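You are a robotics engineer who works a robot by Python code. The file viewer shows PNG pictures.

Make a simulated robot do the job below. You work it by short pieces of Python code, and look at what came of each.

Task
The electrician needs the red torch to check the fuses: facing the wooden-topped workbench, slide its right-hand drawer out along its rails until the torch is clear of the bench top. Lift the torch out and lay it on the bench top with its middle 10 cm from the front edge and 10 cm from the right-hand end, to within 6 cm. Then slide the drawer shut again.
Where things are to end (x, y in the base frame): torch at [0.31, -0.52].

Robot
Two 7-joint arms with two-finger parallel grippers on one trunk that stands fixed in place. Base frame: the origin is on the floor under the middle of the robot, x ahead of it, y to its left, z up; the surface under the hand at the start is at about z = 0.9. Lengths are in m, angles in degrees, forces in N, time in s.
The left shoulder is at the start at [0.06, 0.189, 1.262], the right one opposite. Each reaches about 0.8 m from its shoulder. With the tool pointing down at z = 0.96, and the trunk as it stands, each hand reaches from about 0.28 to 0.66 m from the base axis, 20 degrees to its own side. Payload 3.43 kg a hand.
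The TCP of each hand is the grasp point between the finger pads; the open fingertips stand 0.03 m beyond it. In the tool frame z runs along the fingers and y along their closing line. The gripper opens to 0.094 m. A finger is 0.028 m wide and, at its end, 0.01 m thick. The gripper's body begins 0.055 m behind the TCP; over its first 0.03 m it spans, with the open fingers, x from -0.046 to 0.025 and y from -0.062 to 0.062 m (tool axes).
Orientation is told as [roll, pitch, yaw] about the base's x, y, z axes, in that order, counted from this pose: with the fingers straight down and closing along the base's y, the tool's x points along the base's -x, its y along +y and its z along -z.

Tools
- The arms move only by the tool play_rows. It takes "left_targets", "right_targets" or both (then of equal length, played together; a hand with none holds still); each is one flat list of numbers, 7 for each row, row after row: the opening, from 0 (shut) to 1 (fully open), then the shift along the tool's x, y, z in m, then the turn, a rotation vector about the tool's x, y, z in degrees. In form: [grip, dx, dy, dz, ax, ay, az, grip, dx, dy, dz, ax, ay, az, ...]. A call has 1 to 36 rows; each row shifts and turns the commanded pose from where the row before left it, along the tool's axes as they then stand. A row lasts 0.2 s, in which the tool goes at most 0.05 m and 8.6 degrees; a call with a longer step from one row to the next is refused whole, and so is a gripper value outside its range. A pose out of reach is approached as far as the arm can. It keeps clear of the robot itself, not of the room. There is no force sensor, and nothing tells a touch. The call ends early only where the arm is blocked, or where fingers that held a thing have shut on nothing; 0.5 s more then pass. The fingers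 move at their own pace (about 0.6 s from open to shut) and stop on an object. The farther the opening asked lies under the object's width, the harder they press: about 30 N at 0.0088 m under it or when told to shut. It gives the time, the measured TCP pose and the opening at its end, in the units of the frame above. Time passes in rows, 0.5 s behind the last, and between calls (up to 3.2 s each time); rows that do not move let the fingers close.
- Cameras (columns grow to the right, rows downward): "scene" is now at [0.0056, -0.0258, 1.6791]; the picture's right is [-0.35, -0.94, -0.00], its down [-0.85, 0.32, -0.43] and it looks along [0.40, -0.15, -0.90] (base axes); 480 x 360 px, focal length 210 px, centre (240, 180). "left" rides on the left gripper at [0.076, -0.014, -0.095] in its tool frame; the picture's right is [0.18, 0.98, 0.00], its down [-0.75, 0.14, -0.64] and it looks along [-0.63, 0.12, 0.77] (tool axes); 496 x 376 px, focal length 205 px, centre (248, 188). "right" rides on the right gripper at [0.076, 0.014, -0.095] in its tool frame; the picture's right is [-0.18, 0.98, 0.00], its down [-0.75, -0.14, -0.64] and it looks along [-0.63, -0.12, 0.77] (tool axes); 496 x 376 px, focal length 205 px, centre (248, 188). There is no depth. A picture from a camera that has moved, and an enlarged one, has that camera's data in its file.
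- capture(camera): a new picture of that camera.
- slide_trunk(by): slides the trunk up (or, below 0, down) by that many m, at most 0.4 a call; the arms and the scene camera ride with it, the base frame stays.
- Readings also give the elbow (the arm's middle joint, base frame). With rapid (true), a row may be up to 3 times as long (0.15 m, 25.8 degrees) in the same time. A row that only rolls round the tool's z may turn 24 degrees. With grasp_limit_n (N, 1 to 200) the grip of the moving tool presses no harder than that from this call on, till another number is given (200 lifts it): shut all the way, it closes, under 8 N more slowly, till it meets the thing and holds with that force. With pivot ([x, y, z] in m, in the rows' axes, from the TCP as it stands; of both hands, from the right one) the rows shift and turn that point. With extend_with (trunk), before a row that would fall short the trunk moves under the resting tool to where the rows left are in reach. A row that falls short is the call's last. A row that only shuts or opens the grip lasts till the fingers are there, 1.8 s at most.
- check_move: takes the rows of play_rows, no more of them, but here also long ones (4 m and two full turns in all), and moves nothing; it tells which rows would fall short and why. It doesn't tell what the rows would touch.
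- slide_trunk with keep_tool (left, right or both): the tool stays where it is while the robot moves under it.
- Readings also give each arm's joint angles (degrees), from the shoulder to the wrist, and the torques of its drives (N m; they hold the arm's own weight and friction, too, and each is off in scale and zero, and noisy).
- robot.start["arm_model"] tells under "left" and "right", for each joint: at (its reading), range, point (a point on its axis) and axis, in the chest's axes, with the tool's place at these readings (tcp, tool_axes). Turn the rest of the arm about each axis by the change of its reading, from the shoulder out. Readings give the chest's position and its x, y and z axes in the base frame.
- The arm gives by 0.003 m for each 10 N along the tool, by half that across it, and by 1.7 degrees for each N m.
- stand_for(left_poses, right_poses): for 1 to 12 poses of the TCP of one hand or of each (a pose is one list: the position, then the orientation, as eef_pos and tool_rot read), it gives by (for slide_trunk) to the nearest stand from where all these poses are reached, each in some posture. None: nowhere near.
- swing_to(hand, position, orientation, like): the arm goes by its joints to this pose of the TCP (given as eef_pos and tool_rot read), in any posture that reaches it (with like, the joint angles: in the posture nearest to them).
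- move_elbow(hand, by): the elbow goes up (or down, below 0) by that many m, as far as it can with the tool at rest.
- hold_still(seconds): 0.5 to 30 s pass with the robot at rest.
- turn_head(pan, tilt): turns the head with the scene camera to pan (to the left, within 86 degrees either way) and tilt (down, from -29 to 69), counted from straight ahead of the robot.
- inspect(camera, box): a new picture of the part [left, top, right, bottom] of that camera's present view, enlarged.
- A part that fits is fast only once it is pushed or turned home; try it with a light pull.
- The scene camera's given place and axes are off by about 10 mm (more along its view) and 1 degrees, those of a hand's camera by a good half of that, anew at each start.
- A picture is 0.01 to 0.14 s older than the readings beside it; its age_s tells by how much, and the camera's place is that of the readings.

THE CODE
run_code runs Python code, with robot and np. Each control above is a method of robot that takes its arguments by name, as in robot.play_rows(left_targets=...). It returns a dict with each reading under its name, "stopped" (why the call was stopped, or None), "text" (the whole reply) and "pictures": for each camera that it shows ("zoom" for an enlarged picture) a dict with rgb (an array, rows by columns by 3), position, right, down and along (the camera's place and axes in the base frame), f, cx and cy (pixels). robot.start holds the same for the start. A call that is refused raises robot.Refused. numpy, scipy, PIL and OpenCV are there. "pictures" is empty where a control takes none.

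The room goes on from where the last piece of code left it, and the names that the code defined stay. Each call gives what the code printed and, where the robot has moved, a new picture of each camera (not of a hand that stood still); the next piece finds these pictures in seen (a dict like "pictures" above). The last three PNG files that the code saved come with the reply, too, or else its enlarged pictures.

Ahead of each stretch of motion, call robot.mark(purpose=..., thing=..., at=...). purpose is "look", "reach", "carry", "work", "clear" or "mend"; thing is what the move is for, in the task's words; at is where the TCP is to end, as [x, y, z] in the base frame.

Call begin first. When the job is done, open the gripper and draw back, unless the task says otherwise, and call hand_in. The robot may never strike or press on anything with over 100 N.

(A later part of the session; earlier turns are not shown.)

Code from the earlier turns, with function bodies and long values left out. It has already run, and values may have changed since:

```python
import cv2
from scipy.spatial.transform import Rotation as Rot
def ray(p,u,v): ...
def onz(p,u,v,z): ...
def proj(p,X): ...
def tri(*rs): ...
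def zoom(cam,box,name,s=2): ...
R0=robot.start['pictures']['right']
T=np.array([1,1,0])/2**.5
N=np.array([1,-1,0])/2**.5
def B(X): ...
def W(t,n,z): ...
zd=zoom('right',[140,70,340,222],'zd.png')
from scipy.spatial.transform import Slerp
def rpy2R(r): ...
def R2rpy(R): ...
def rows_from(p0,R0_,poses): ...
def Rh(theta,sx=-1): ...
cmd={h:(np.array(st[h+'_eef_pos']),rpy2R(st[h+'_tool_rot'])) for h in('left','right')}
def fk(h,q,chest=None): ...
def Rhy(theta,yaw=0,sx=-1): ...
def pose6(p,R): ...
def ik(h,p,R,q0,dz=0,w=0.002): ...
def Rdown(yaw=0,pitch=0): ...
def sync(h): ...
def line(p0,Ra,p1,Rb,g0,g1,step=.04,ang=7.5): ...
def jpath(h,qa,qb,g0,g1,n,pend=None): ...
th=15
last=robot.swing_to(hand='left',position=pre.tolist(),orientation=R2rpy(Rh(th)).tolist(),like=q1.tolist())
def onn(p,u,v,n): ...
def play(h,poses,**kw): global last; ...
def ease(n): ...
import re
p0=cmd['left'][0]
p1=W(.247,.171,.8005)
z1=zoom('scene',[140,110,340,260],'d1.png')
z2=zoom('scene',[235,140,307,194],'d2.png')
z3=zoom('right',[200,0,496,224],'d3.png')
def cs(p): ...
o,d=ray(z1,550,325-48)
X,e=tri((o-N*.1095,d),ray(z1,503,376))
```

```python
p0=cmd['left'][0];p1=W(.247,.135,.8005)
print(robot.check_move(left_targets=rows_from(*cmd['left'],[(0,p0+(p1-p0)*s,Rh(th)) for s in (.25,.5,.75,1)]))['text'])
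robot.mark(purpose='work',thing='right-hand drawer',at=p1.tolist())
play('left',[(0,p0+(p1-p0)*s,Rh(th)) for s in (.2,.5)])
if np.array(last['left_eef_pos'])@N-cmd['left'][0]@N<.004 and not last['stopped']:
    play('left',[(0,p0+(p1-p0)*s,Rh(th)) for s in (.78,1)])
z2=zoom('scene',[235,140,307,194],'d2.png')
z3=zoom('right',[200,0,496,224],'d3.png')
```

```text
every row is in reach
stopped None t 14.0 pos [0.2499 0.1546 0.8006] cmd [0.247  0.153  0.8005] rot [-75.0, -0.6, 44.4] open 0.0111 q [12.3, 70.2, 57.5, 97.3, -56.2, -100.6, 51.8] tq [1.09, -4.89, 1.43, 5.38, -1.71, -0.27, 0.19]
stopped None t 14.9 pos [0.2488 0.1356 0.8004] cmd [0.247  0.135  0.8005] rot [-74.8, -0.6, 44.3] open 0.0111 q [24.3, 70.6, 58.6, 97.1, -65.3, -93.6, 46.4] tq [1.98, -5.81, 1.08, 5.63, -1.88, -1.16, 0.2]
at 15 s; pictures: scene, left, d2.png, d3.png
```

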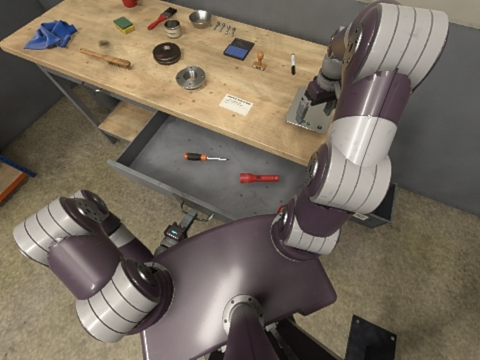

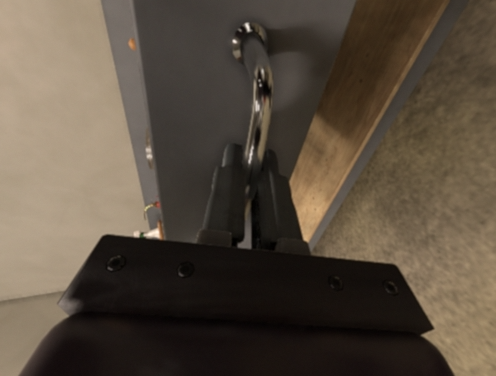

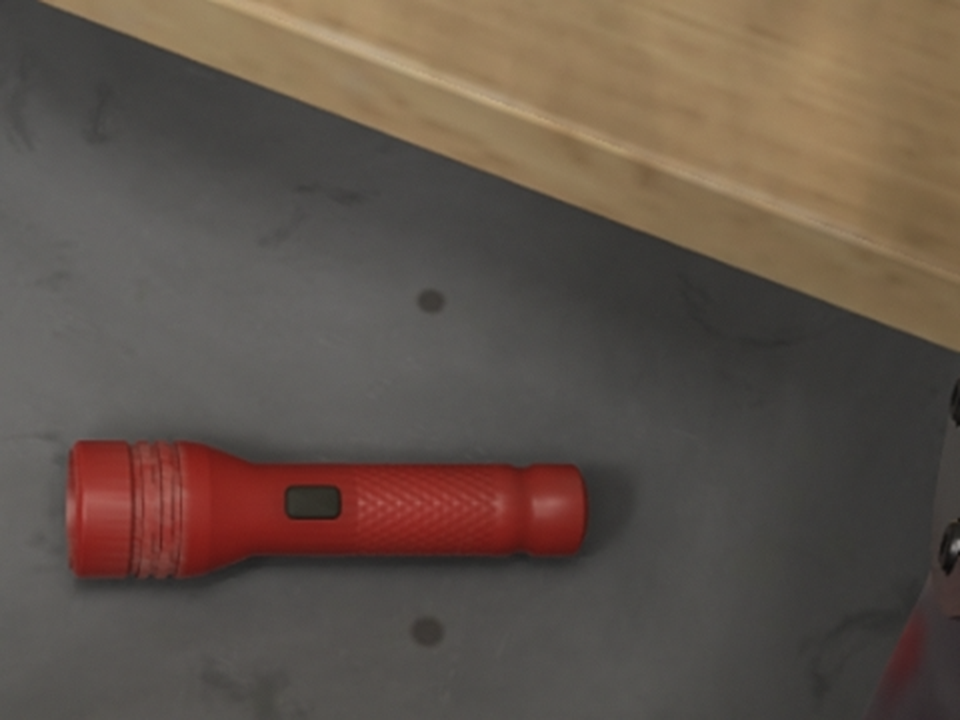

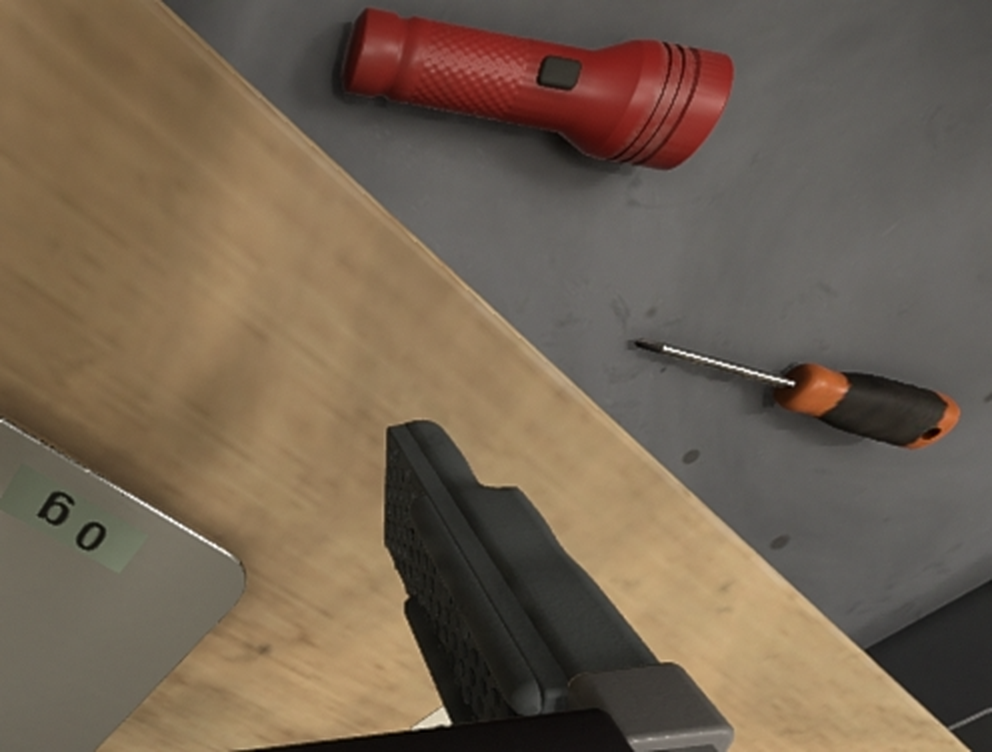

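```python
X,e=tri(ray(cs(z2),313,502),ray(z3,559,72));print('switch',B(X),e)
hd=onz(cs(z2),75,509,.765);tl=onz(cs(z2),588,510,.757)
print(B(hd),B(tl),B((hd+tl)/2))
hd2=onz(z3,706,111,.765);tl2=onz(z3,352,52,.757)
print(B(hd2),B(tl2),B((hd2+tl2)/2),'barrel',B((onz(z3,530,38,.761)+onz(z3,510,122,.761))/2))
for a in (tl-hd,tl2-hd2): print(np.degrees(np.arctan2(-a[1],-a[0])),np.linalg.norm(a))
sync('right')
def bez(pts,s):
    P=[np.array(p,float) for p in pts]
    while len(P)>1: P=[a+(b-a)*s for a,b in zip(P,P[1:])]
    return P[0]
def curve(pts,fr):
    ss=np.linspace(0,1,300);P=np.array([bez(pts,s) for s in ss]);L=np.r_[0,np.cumsum(np.linalg.norm(np.diff(P,axis=0),axis=1))]
    return [np.array([np.interp(f*L[-1],L,P[:,k]) for k in range(3)]) for f in fr]
def trap(n,r=2):
    v=np.minimum(1,np.minimum(np.arange(1,n+1),np.arange(n,0,-1))/(r+1));return np.cumsum(v)/v.sum()
def sler(Ra,Rb,s): return Slerp([0,1],Rot.from_matrix([Ra,Rb]))(np.clip(s,0,1)).as_matrix()
Gt=W(.079,.411,.776);Rg=Rdown(70)
above=W(.079,.405,.875)
fr=trap(13)
P=curve([cmd['right'][0],W(.07,.40,1.06),W(.079,.40,1.0),above],fr)
appr=[(1-.35*min(1,s*1.3),p,sler(cmd['right'][1],Rg,s/.85)) for p,s in zip(P,fr)]
for g,p,R in appr: print(round(g,2),B(p),R2rpy(R).round(1))
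rest=[(.65,Gt,Rg),(0,W(.079,.405,.99),Rg),(0,W(-.05,.5,.99),Rg),(0,np.array([.31,-.52,.99]),Rg),(0,np.array([.31,-.52,.936]),Rg),(.6,np.array([.31,-.52,1.03]),Rg)]
print(robot.check_move(right_targets=rows_from(*cmd['right'],appr+rest))['text'])
```

```text
switch [0.0822 0.4073 0.776 ] [np.float64(0.0026377855916661897), np.float64(0.002637785591666211)]
[0.1532 0.3805 0.765 ] [0.0061 0.4512 0.757 ] [0.0797 0.4159 0.761 ]
[0.1511 0.3744 0.765 ] [0.0045 0.4498 0.757 ] [0.0778 0.4121 0.761 ] barrel [0.0734 0.4149 0.761 ]
70.680168576701 0.16337956577404436
72.22136253133672 0.16500104205587823
0.99 [-0.0146  0.5558  1.0637] [0.1 0.2 2.5]
0.96 [-0.0052  0.5387  1.0628] [0.1 0.2 7.5]
0.92 [0.0089 0.5132 1.0603] [ 0.1  0.1 15. ]
0.88 [0.0231 0.488  1.0557] [ 0.1  0.1 22.5]
0.83 [0.0372 0.4635 1.0481] [ 0.1  0.1 29.9]
0.79 [0.0508 0.4408 1.0357] [ 0.1  0.1 37.4]
0.75 [0.0626 0.4222 1.0165] [ 0.1  0.1 44.9]
0.71 [0.0709 0.4106 0.9911] [ 0.   0.  52.4]
0.67 [0.0756 0.4052 0.9627] [ 0.   0.  59.9]
0.65 [0.0778 0.4037 0.9336] [ 0.   0.  67.4]
0.65 [0.0788 0.404  0.9043] [ 0.  0. 70.]
0.65 [0.079  0.4046 0.8848] [ 0.  0. 70.]
0.65 [0.079 0.405 0.875] [ 0.  0. 70.]
every row is in reach
at 15 s; pictures: scene
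```

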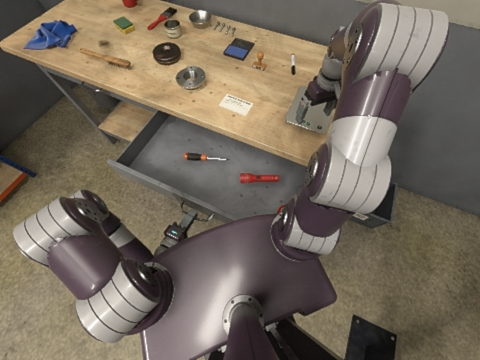

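```python
Rg=Rdown(71)
appr=[(1-.35*min(1,s*1.3),p,sler(cmd['right'][1],Rg,s/.85)) for p,s in zip(P,fr)]
robot.mark(purpose='reach',thing='red torch',at=Gt.tolist())
play('right',appr)
print(B(last['left_eef_pos']),last['chest position'])
z3=zoom('right',[130,0,400,204],'d3.png')
print(proj(z3,W(.079,.412,.761)),proj(z3,W(.0822,.4073,.776)))
```

```text
stopped None t 18.2 pos [0.0788 0.4041 0.8758] cmd [0.079 0.405 0.875] rot [-0.1, -0.1, 70.8] open 0.0601 q [8.6, 13.7, 48.3, 106.5, 0.6, 11.3, -80.1] tq [0.34, -9.42, -8.46, -1.46, 0.03, -0.08, 0.07]
[0.2488 0.135  0.8004] [0.0025, 0.0009, 1.1403]
[405.8098 415.8247] [418.4104 452.9531]
at 18 s; pictures: scene, right, d3.png
```

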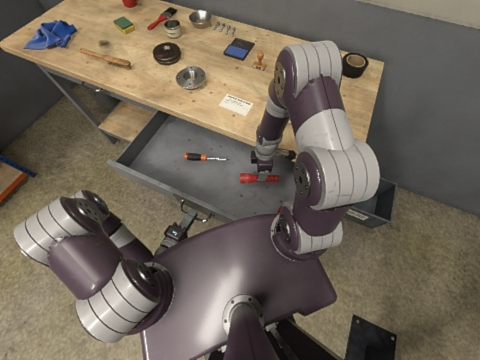

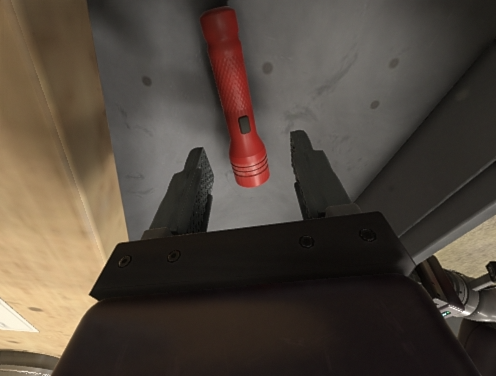

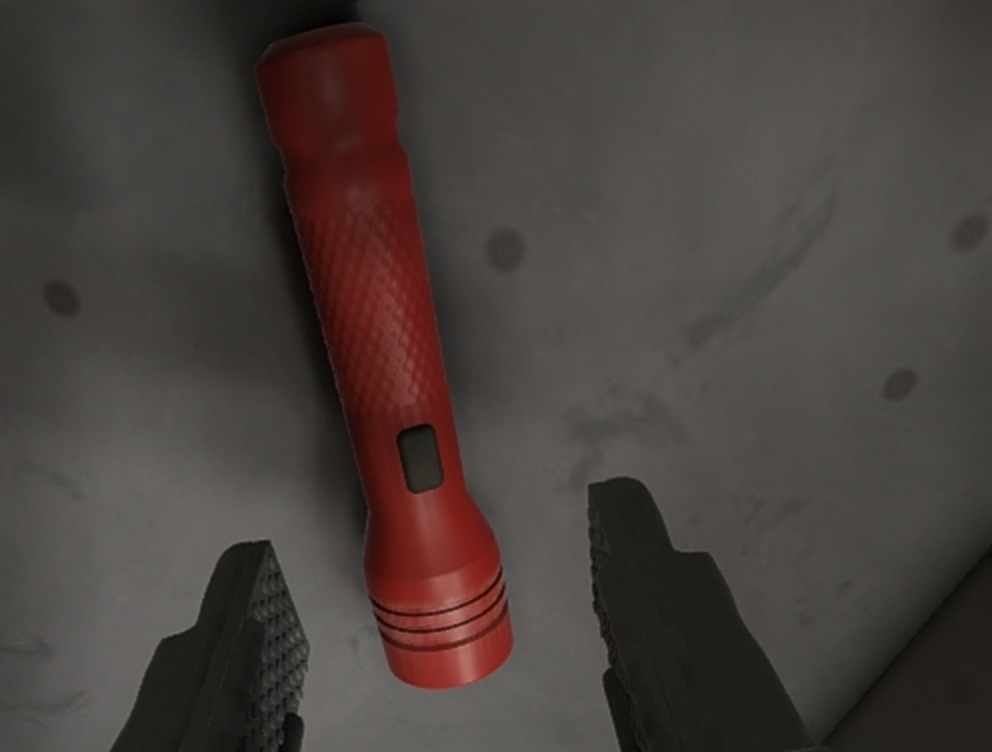

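```python
X,e=tri(ray(cs(z2),427,632),ray(z3,506,250));print('spot',B(X),e)
X,e=tri(ray(cs(z2),430,301),ray(z3,62,298));print('spot',B(X),e)
X,e=tri(ray(cs(z2),313,502),ray(z3,420,458));print('switch',B(X),e)
print('edge',B(onz(seen['right'],87,0,.862)),B(onz(seen['right'],128,240,.862)))
print('axis',B((onz(z3,345,410,.761)+onz(z3,451,392,.761))/2),B((onz(z3,287,195,.758)+onz(z3,411,172,.758))/2))
zs=zoom('scene',[235,110,315,190],'s.png')
```

```text
spot [0.0371 0.3964 0.7439] [np.float64(0.0009223903419035325), np.float64(0.0009223903419035608)]
spot [0.0807 0.5105 0.7407] [np.float64(0.0009152349546843815), np.float64(0.0009152349546841205)]
switch [0.0836 0.4071 0.7777] [np.float64(0.0009594942579643921), np.float64(0.000959494257964284)]
edge [0.0159 0.4854 0.862 ] [0.1749 0.4852 0.862 ]
axis [0.0757 0.4151 0.761 ] [0.0311 0.4378 0.758 ]
at 18 s; pictures: s.png
```

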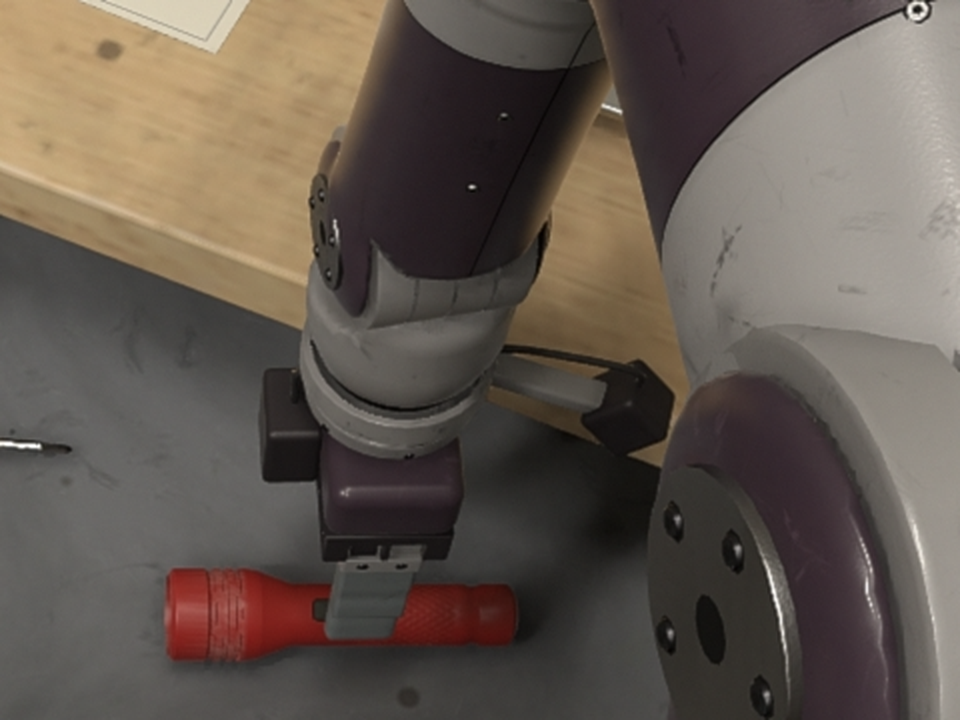

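```python
Gt=W(.078,.412,.778)
robot.mark(purpose='reach',thing='red torch',at=Gt.tolist())
p0=cmd['right'][0]
play('right',[(.65,p0+(Gt-p0)*s,Rg) for s in (.18,.46,.74,.92,1,1)]+[(0,Gt,Rg)])
z3=zoom('right',[100,0,400,226],'d3.png')
zs=zoom('scene',[235,130,315,190],'s.png')
```

```text
stopped None t 20.4 pos [0.0795 0.4132 0.779 ] cmd [0.078 0.412 0.778] rot [0.0, 0.0, 70.8] open 0.0292 q [9.7, 31.9, 53.4, 92.6, 1.9, 2.0, -82.5] tq [0.28, -10.74, -7.99, -0.73, 0.01, -0.1, 0.07]
at 20 s; pictures: scene, right, d3.png, s.png
```

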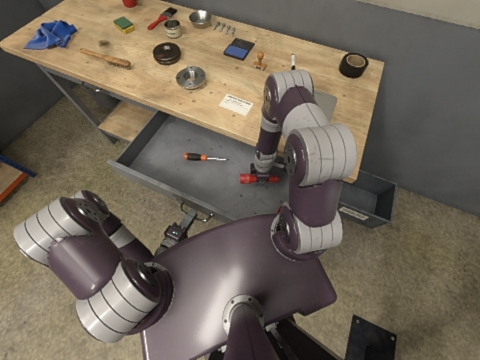

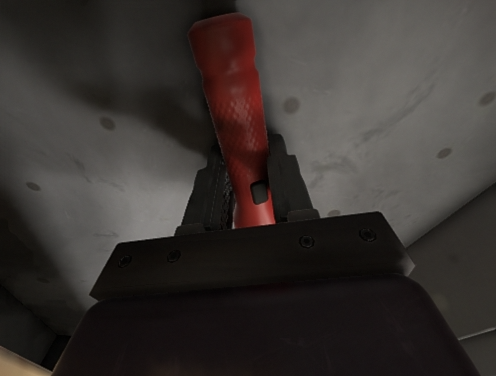

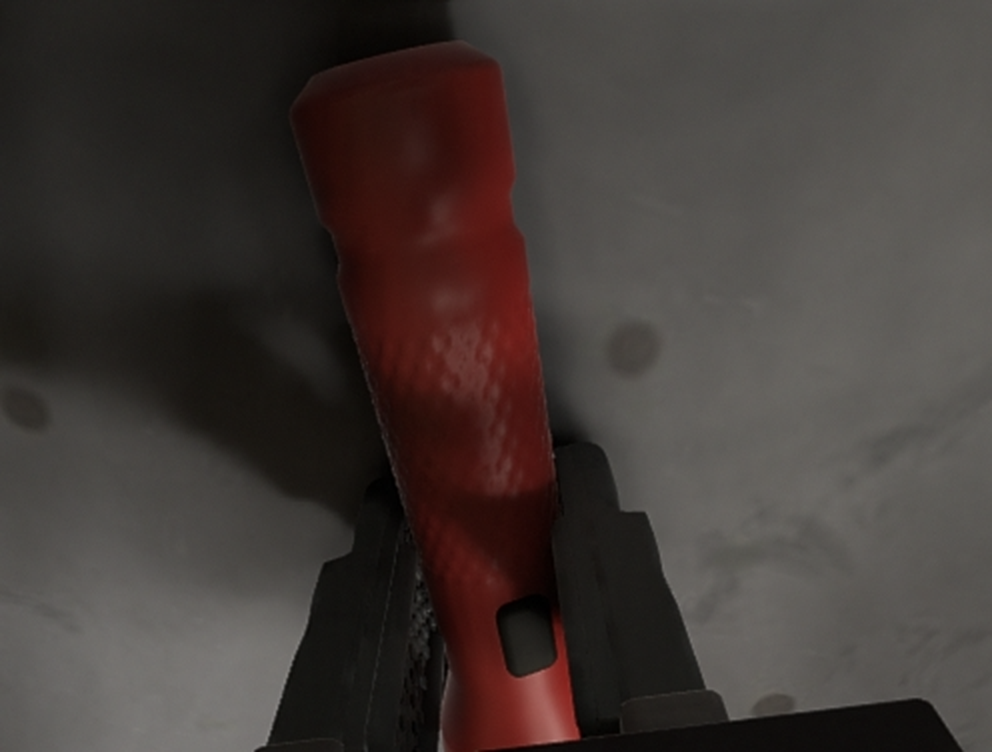

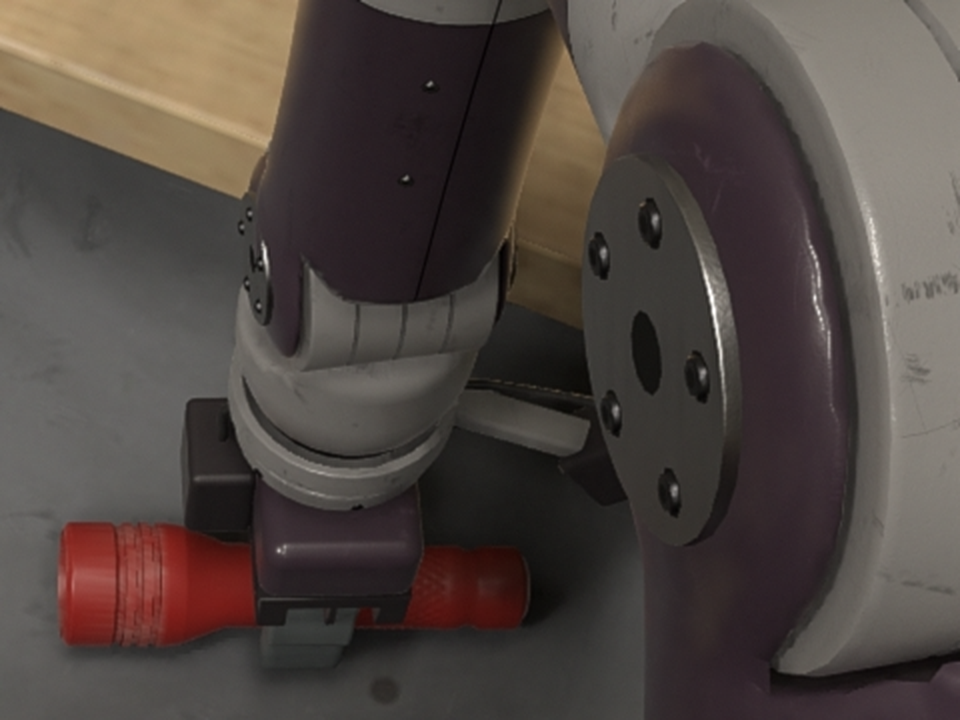

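```python
R1=dict(R0);R1['position']=np.array(R0['position'])+[.0001,-.0004,-.1194]
for a,b in [((139.5,35),(95.5,45)),((209,7),(191,5)),((201,103.5),(186,135))]:
    X,e=tri(ray(R0,*a),ray(R1,*b));print(B(X),e)
Tg=np.array([.31,-.52,.937])
tt,tn=Tg@T,Tg@N
from scipy.interpolate import splprep,splev
def spline(pts,fr):
    from scipy.interpolate import BSpline
    pts=np.array(pts);k=2;n=len(pts)
    kn=np.r_[[0]*k,np.linspace(0,1,n-k+1),[1]*k]
    P=BSpline(kn,pts,k)(np.linspace(0,1,600));L=np.r_[0,np.cumsum(np.linalg.norm(np.diff(P,axis=0),axis=1))]
    return [np.array([np.interp(f*L[-1],L,P[:,j]) for j in range(3)]) for f in fr]
Pc=spline([Gt,W(.078,.402,.85),W(.075,.402,.995),W(tt,tn,.995),W(tt,tn,.955)],trap(19,3))
for p in Pc: print(B(p))
carry=[(0,p,Rg) for p in Pc]
tx=robot.check_move(right_targets=rows_from(*cmd['right'],carry))['text'];print(tx)
if tx.startswith('every'):
    robot.mark(purpose='carry',thing='red torch',at=Tg.tolist())
    play('right',carry)
    z3=zoom('right',[100,0,400,226],'d3.png')
```

```text
[-0.1862  0.6123  0.8932] [np.float64(0.0010121097566768667), np.float64(0.0010121097566768375)]
[-0.1137  0.5243  0.9012] [np.float64(0.0009141767286738764), np.float64(0.0009141767286738979)]
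[-0.065   0.6406  0.9178] [np.float64(0.0008775834122998491), np.float64(0.0008775834122995665)]
[0.078  0.411  0.7855]
[0.078  0.4091 0.8006]
[0.0779 0.4067 0.8233]
[0.0776 0.4043 0.8536]
[0.0772 0.4027 0.8839]
[0.0767 0.402  0.9143]
[0.0731 0.4044 0.9441]
[0.0587 0.4159 0.9679]
[0.038  0.4328 0.982 ]
[0.0153 0.4514 0.9898]
[-0.0079  0.4706  0.9936]
[-0.0313  0.4899  0.995 ]
[-0.0547  0.5093  0.9947]
[-0.0781  0.5287  0.9933]
[-0.1014  0.5479  0.9901]
[-0.1242  0.5668  0.9836]
[-0.1401  0.5799  0.974 ]
[-0.1474  0.586   0.9624]
[-0.1485  0.5869  0.955 ]
every row is in reach
stopped None t 24.7 pos [-0.152   0.5872  0.9572] cmd [-0.1485  0.5869  0.955 ] rot [0.0, 0.0, 70.8] open 0.0292 q [53.5, 22.4, 34.0, 83.3, 0.1, 40.2, -124.5] tq [0.65, -12.78, -11.48, -4.15, 0.09, 0.01, 0.01]
at 25 s; pictures: scene, right, d3.png
```

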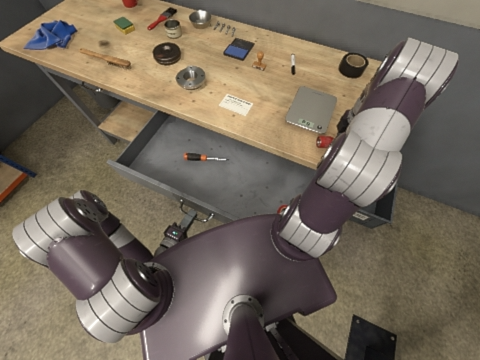

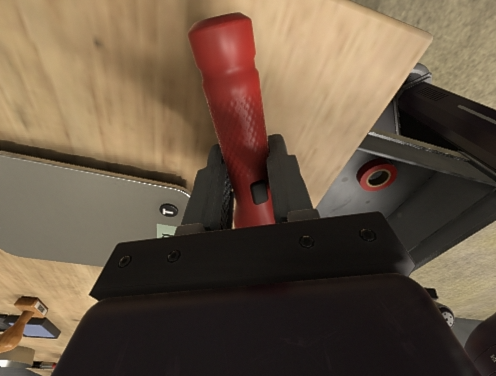

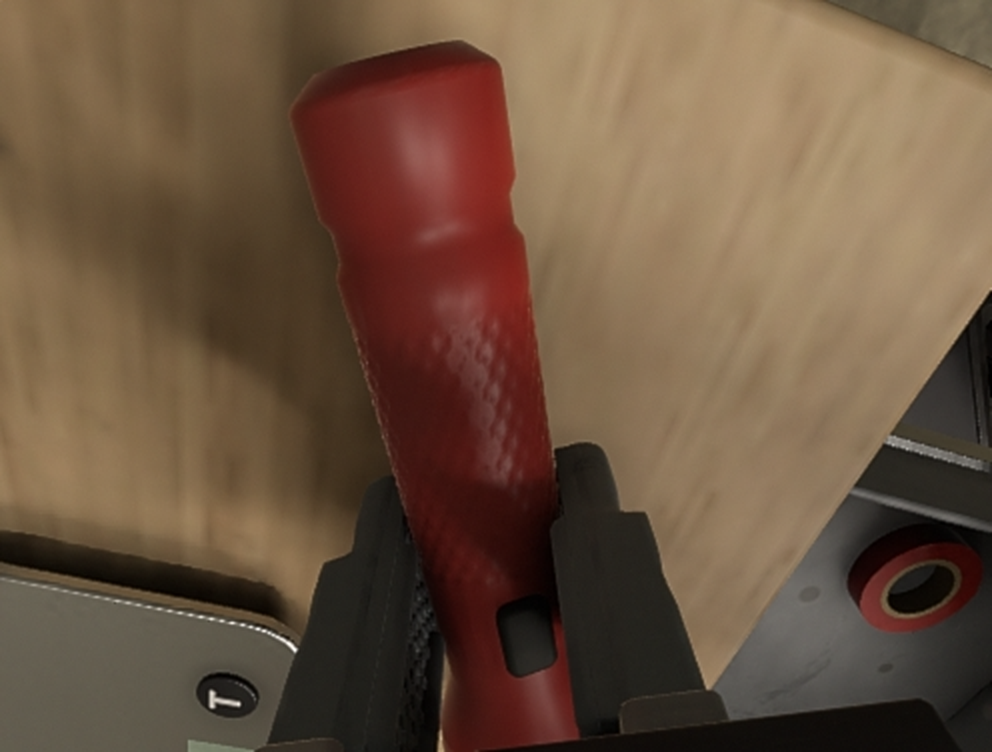

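```python
Rn=seen['right']
for z in (.895,.9,.905): print(z,'corner',B(onz(Rn,433,37,z)),'edge',B(onz(z3,710,688,z)),'knot',B(onz(Rn,99,42,z)))
print('knots R0',B(onz(R0,124,84,.9)),B(onz(R0,93,94.5,.9)))
X,e=tri(ray(z3,228,695),ray(zd,303,166));print('T',B(X),e)
print('scale side',B(onz(z3,250,615,.92)),B(onz(z3,0,566,.92)))
print(last['chest position'],B(last['left_eef_pos']))
```

```text
0.895 corner [-0.2466  0.4941  0.895 ] edge [-0.0916  0.4947  0.895 ] knot [-0.1896  0.6926  0.895 ]
0.9 corner [-0.246   0.4976  0.9   ] edge [-0.0959  0.4982  0.9   ] knot [-0.1908  0.6899  0.9   ]
0.905 corner [-0.2453  0.5012  0.905 ] edge [-0.1002  0.5018  0.905 ] knot [-0.192   0.6871  0.905 ]
knots R0 [-0.1874  0.692   0.9   ] [-0.2277  0.7399  0.9   ]
T [-0.0659  0.6425  0.9122] [np.float64(0.00032215248261460277), np.float64(0.0003221524826147297)]
scale side [-0.1061  0.6356  0.92  ] [-0.1058  0.6934  0.92  ]
[0.0016, 0.0001, 1.1413] [0.249  0.1351 0.8012]
at 25 s; pictures: none, as the robot has not moved
```

```python
Tg=np.array([.31,-.52,.9335])
robot.mark(purpose='carry',thing='red torch',at=Tg.tolist())
p0=cmd['right'][0]
play('right',[(0,p0+(Tg-p0)*s,Rg) for s in (.3,.65,.88,1)])
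z3=zoom('right',[100,0,400,226],'d3.png')
```

```text
stopped None t 25.9 pos [-0.1505  0.587   0.9342] cmd [-0.1485  0.5869  0.9335] rot [0.0, 0.0, 70.8] open 0.0292 q [53.5, 24.8, 35.2, 82.6, 0.1, 37.3, -124.5] tq [0.74, -13.89, -11.09, -3.64, 0.14, -0.13, 0.01]
at 26 s; pictures: scene, right, d3.png
```

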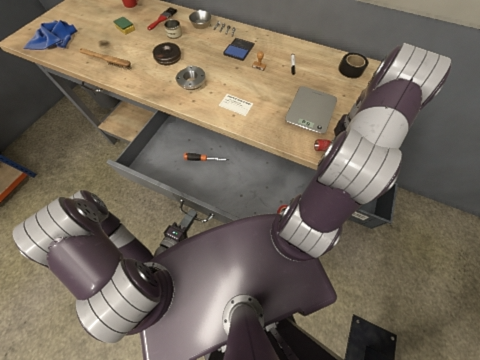

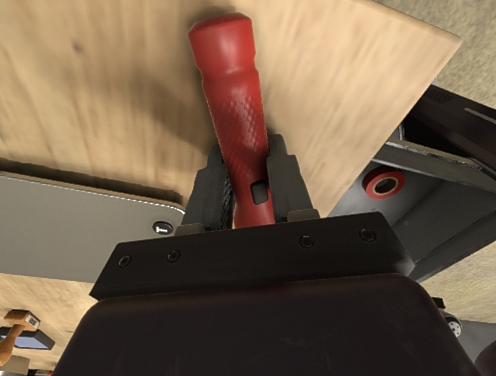

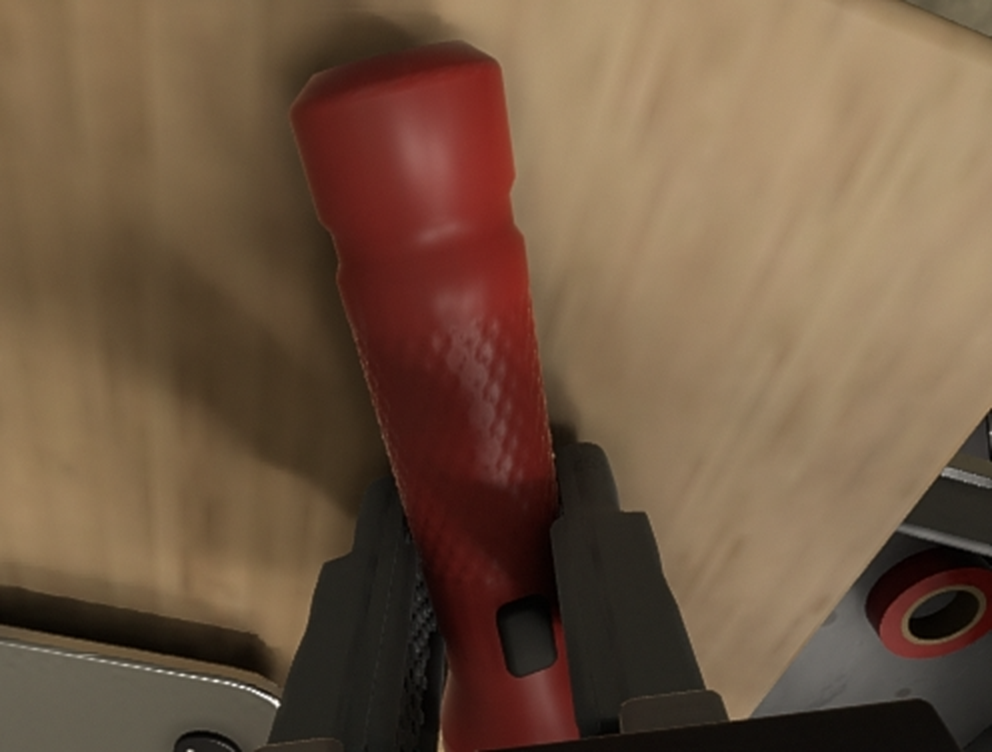

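```python
Rm=seen['right']
for a,b in [((433,37),(461.5,39)),((99,42),(78,48))]:
    X,e=tri(ray(Rn,*a),ray(Rm,*b));print(B(X),e)
def camat(tcp,rpy,like):
    q=dict(like);R=rpy2R(rpy)@rpy2R(last['right_tool_rot']).T
    q['position']=tcp+R@(np.array(like['position'])-np.array(last['right_eef_pos']))
    for k in('right','down','along'): q[k]=R@np.array(like[k])
    return q
Ca=camat(W(.0788,.4041,.8758),[-.1,-.1,70.8],Rm);Cb=camat(W(.0795,.4132,.779),[0,0,70.8],Rm)
for a,b in [((130+506/3.674,250/3.674),(100+633/3.307,347/3.307)),((130+62/3.674,298/3.674),(100+27/3.307,409/3.307)),((130+899/3.674,384/3.674),(443.5,153))]:
    X,e=tri(ray(Ca,*a),ray(Cb,*b));print('floor',B(X),e)
# photometric plane fit on the wood between the last two right pictures
ga=cv2.cvtColor(Rn['rgb'],cv2.COLOR_RGB2GRAY).astype(np.float32);gb=cv2.cvtColor(Rm['rgb'],cv2.COLOR_RGB2GRAY).astype(np.float32)
hp=lambda g:cv2.GaussianBlur(g,(0,0),1)-cv2.GaussianBlur(g,(0,0),5)
ga,gb=hp(ga),hp(gb)
from scipy.ndimage import map_coordinates
uv=[(u,v) for u in range(10,150,3) for v in range(10,120,3)]+[(u,v) for u in range(290,380,3) for v in range(30,110,3)]
vb=np.array([gb[v,u] for u,v in uv])
for z in np.arange(.882,.906,.002):
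    q=np.array([proj(Rn,onz(Rm,u+.5,v+.5,z))-.5 for u,v in uv]);print(round(z,3),round(np.corrcoef(vb,map_coordinates(ga,q.T[::-1],order=1))[0,1],4))
```

```text
[-0.2474  0.4899  0.8892] [np.float64(5.4064721344363876e-05), np.float64(5.406472134430793e-05)]
[-0.1834  0.7048  0.8723] [np.float64(0.0009788651679028542), np.float64(0.0009788651679028797)]
floor [0.0362 0.3948 0.7456] [np.float64(0.0008734643314776423), np.float64(0.0008734643314776119)]
floor [0.0794 0.5058 0.7436] [np.float64(0.0011999323768873613), np.float64(0.001199932376887235)]
floor [0.0399 0.2693 0.7379] [np.float64(0.0013098879773395884), np.float64(0.00130988797733955)]
0.882 0.2654
0.884 0.225
0.886 0.1836
0.888 0.1431
0.89 0.1047
0.892 0.0684
0.894 0.0345
0.896 0.004
0.898 -0.0231
0.9 -0.0468
0.902 -0.0658
0.904 -0.0808
0.906 -0.0919
at 26 s; pictures: none, as the robot has not moved
```

```python
X,e=tri(ray(Rm,78,48),ray(R0,124,84));print(B(X),e)
tq0=np.array(last['right_joint torques'])
robot.mark(purpose='carry',thing='red torch',at=[.31,-.52,.927])
for z in (.929,.9255,.922):
    play('right',[(0,np.array([.31,-.52,z]),Rg)])
    d=np.array(last['right_joint torques'])-tq0
    if d[1]+d[2]>2.0: break
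z3=zoom('right',[100,0,400,226],'d3.png')
```

```text
[-0.1887  0.6929  0.8938] [np.float64(0.0020022066695364648), np.float64(0.0020022066695362154)]
stopped None t 26.3 pos [-0.151  0.586  0.932] cmd [-0.1485  0.5869  0.929 ] rot [0.1, 0.0, 71.0] open 0.0292 q [53.5, 25.2, 35.4, 82.4, 0.1, 37.1, -124.5] tq [0.34, -12.97, -10.36, -3.19, 0.08, -0.15, -0.01]
stopped None t 26.6 pos [-0.1509  0.5859  0.932 ] cmd [-0.1485  0.5869  0.9255] rot [0.0, 0.0, 71.1] open 0.0292 q [53.5, 25.3, 35.3, 82.3, 0.2, 37.0, -124.6] tq [0.06, -8.63, -7.46, -2.13, 0.23, -0.28, 0.01]
at 27 s; pictures: scene, d3.png
```

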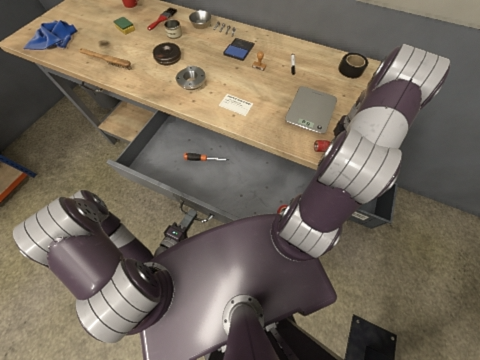

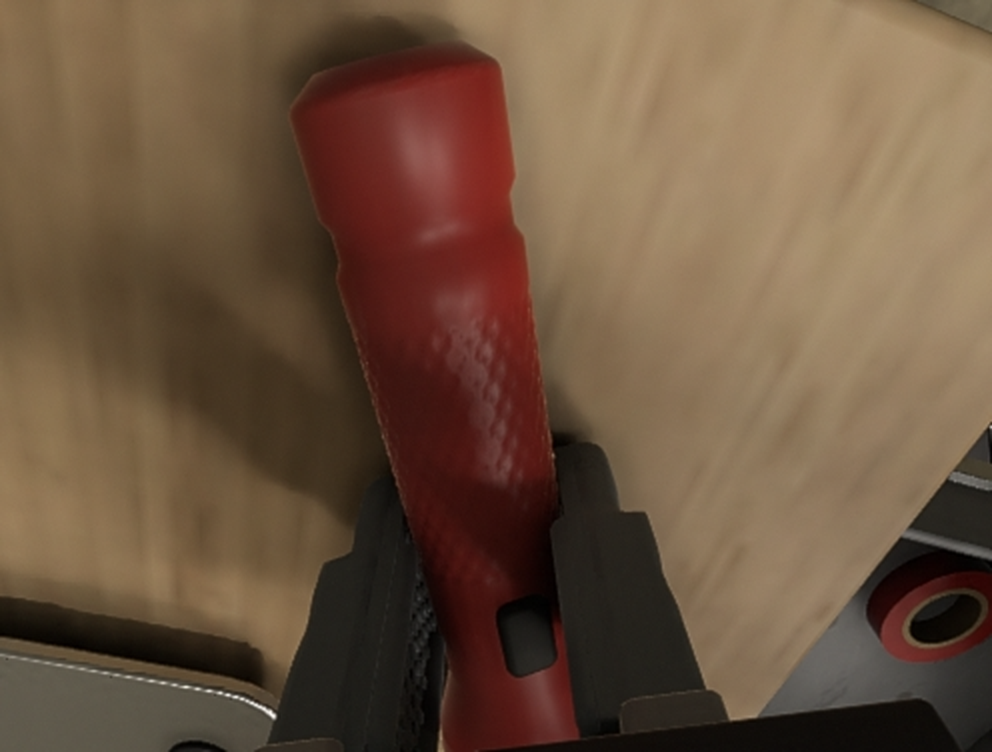

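```python
p0=np.array([.309,-.5205,.9315]);p1=p0+[0,0,.11]
robot.mark(purpose='clear',thing='red torch',at=p1.tolist())
play('right',[(0,p0,Rg),(.55,p0,Rg)]+[(g,p0+(p1-p0)*s,Rg) for g,s in zip((.55,.55,.55,.8,1),(.1,.35,.65,.9,1))])
z3=zoom('right',[100,0,400,226],'d3.png')
pl=cmd['left'][0];Gs=W(.249,.499,.8)
push=[(0,pl+(Gs-pl)*s,Rh(th)) for s in ease(21)]
print(robot.check_move(left_targets=rows_from(*cmd['left'],push))['text'])
zl=zoom('left',[0,0,496,376],'l.png',1)
```

```text
stopped None t 28.8 pos [-0.1529  0.5852  1.0439] cmd [-0.1496  0.5865  1.0415] rot [-0.2, 0.3, 70.9] open 0.0934 q [53.6, 15.0, 28.0, 84.3, -0.1, 52.3, -124.5] tq [0.53, -11.07, -10.39, -4.14, 0.07, -0.03, 0.02]
every row is in reach
at 29 s; pictures: scene, right, d3.png, l.png
```

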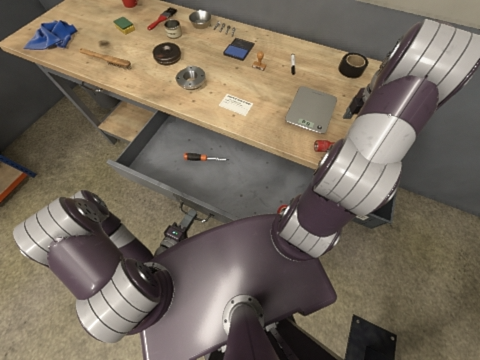

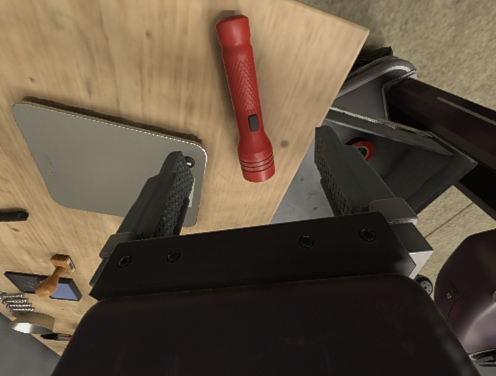

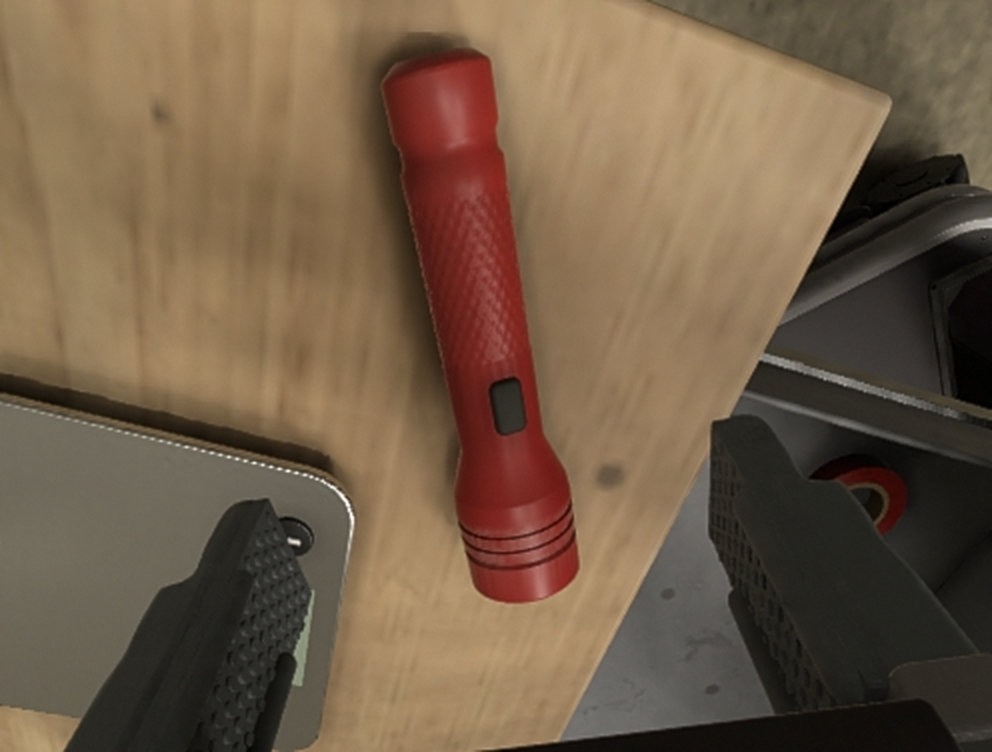

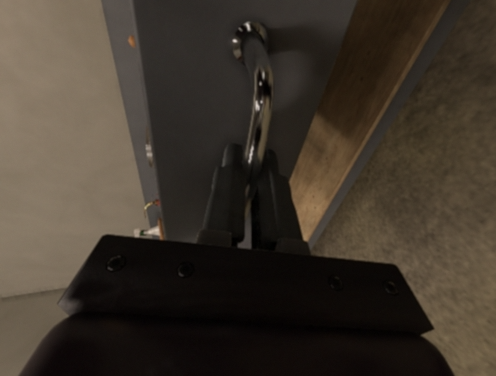

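```python
Gs=W(.2495,.5035,.8)
robot.mark(purpose='work',thing='right-hand drawer',at=Gs.tolist())
play('left',[(0,pl+(Gs-pl)*s,Rh(th)) for s in ease(21)])
zs=zoom('scene',[200,110,280,170],'s.png')
```

```text
stopped stopped in row 21 (left hand): the arm was blocked; the commanded pose is now the measured one t 33.3 pos [0.2486 0.4972 0.7996] cmd [0.2495 0.5035 0.8   ] rot [-75.2, -0.8, 44.8] open 0.0111 q [-34.5, 77.6, 23.1, 67.2, -11.4, -63.4, 91.8] tq [3.15, -14.91, -9.77, -1.52, 0.13, -1.34, 0.07]
at 33 s; pictures: scene, left, s.png
```

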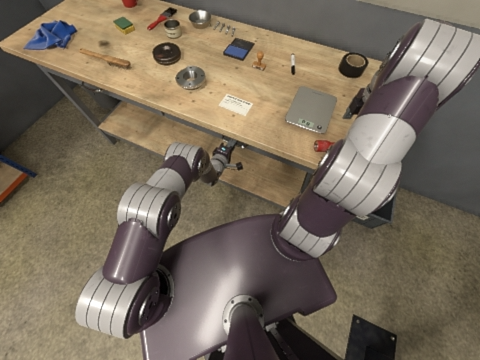

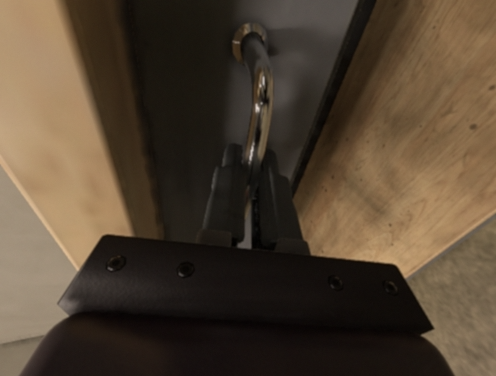

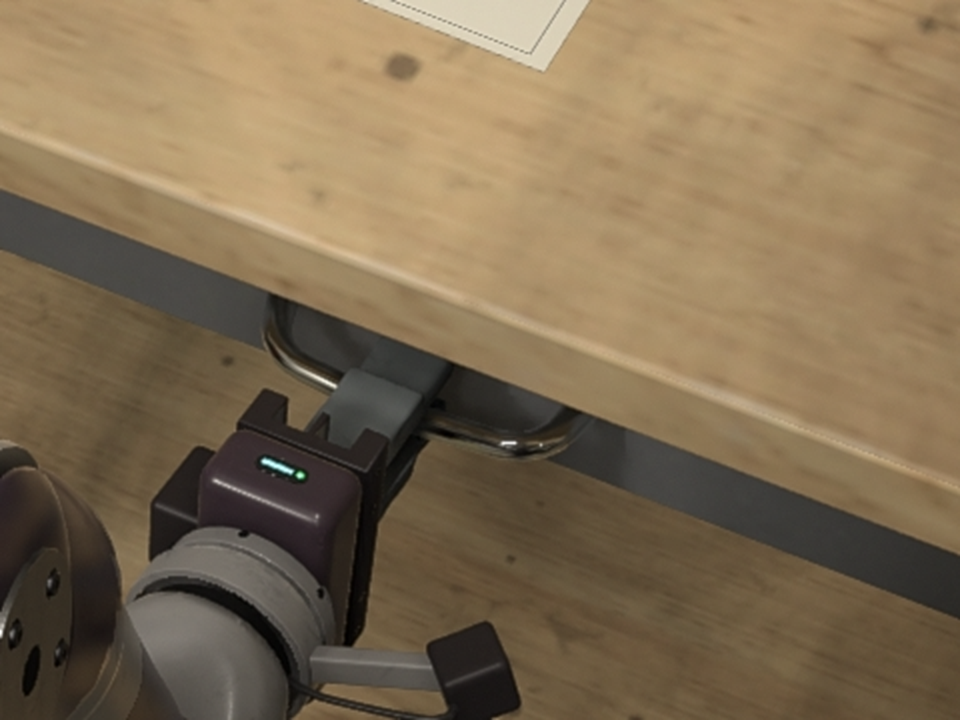

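```python
sync('left')
p0,Rl=cmd['left'];p1=p0-Rl[:,2]*.125
robot.mark(purpose='clear',thing='handle of the right-hand drawer',at=p1.tolist())
play('left',[(.45,p0,Rl)]+[(g,p0+(p1-p0)*s,Rl) for g,s in zip((.45,.45,.45,.6,.85,1),(.08,.28,.53,.77,.93,1))])
zs=zoom('scene',[200,110,280,170],'s.png')
z3=zoom('right',[100,0,400,226],'d3.png')
a=onz(z3,437,72,.911);b=onz(z3,524,566,.919);c=onz(z3,891,98,.895)
print('torch mid',(a+b)/2,'from corner',B((a+b)/2-c),np.linalg.norm(a-b))
zz=zoom('scene',[0,0,400,300],'all.png')
```

```text
stopped None t 35.3 pos [0.2488 0.3759 0.8317] cmd [0.2486 0.3764 0.8315] rot [-75.0, -0.6, 45.0] open 0.094 q [-29.8, 60.6, 38.6, 90.9, -14.6, -85.0, 86.7] tq [2.18, -10.7, -7.33, 0.28, -0.14, -1.04, -0.06]
torch mid [ 0.3067 -0.5192  0.915 ] from corner [0.0968 0.0909 0.02  ] 0.15284178827619854
at 35 s; pictures: scene, left, s.png, d3.png, all.png
```

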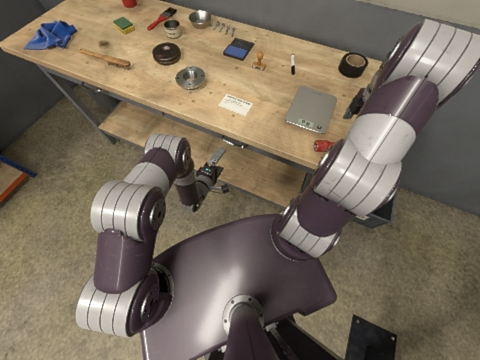

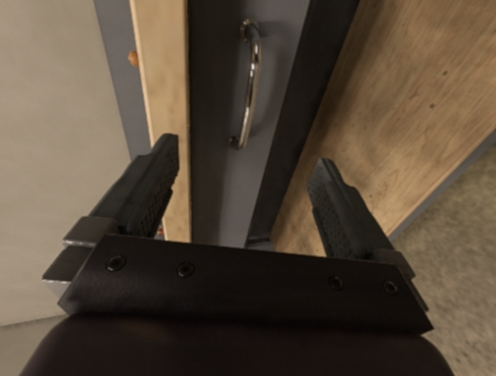

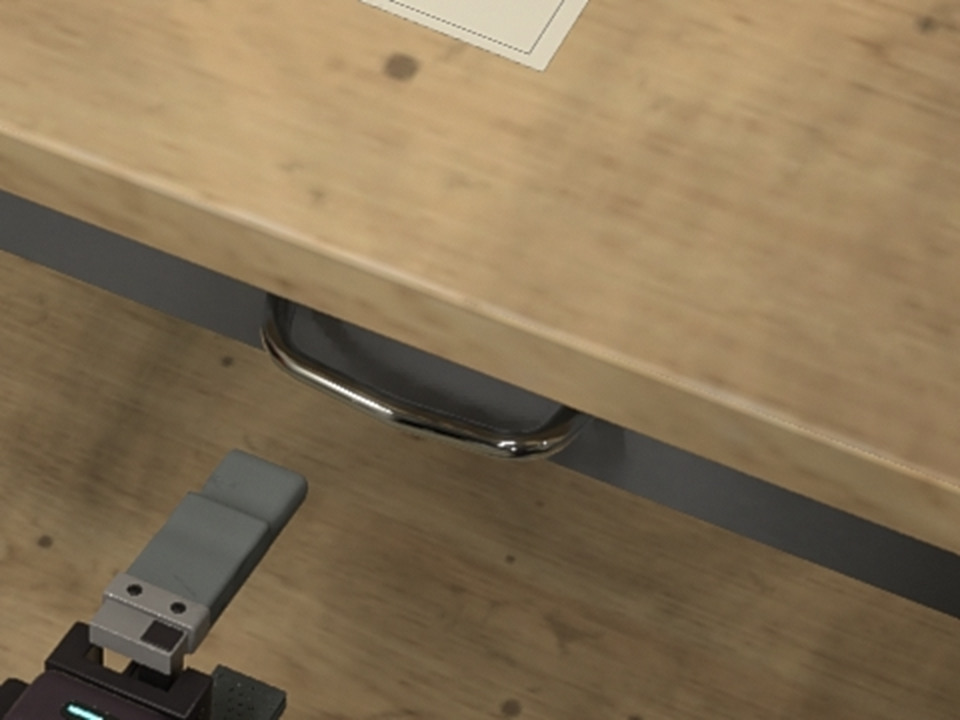

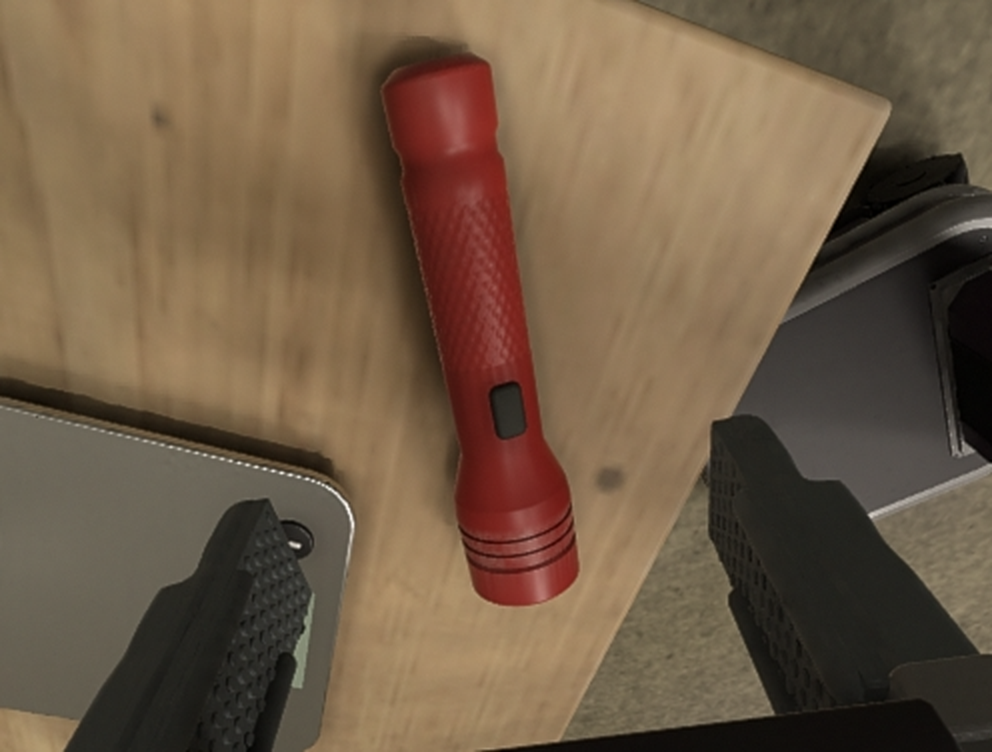

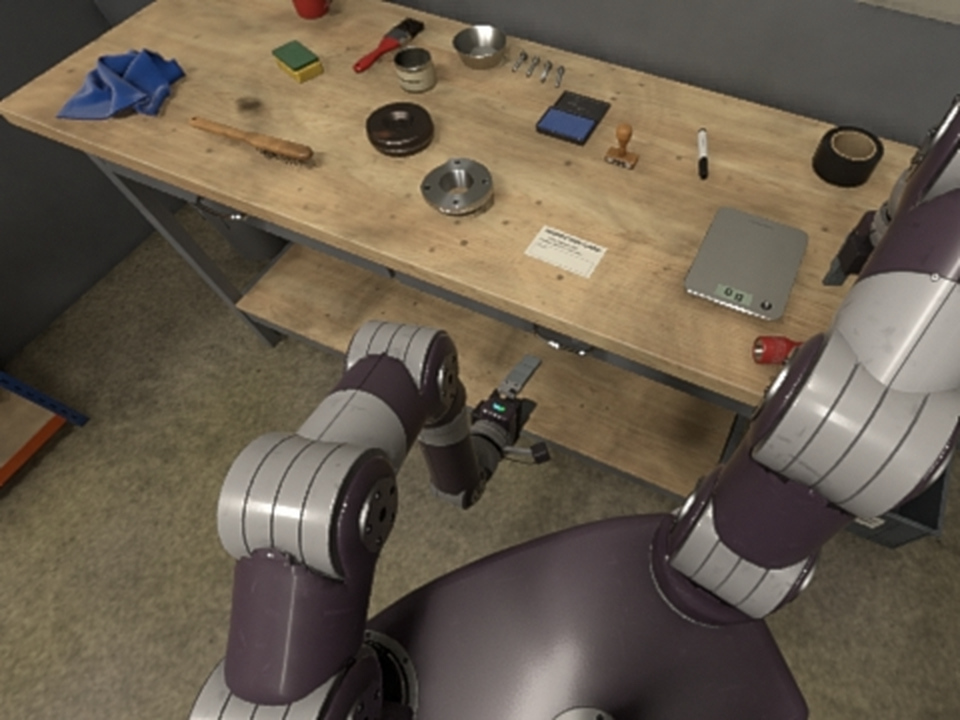

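Request:
hand_in()

```text
Handed in.
```

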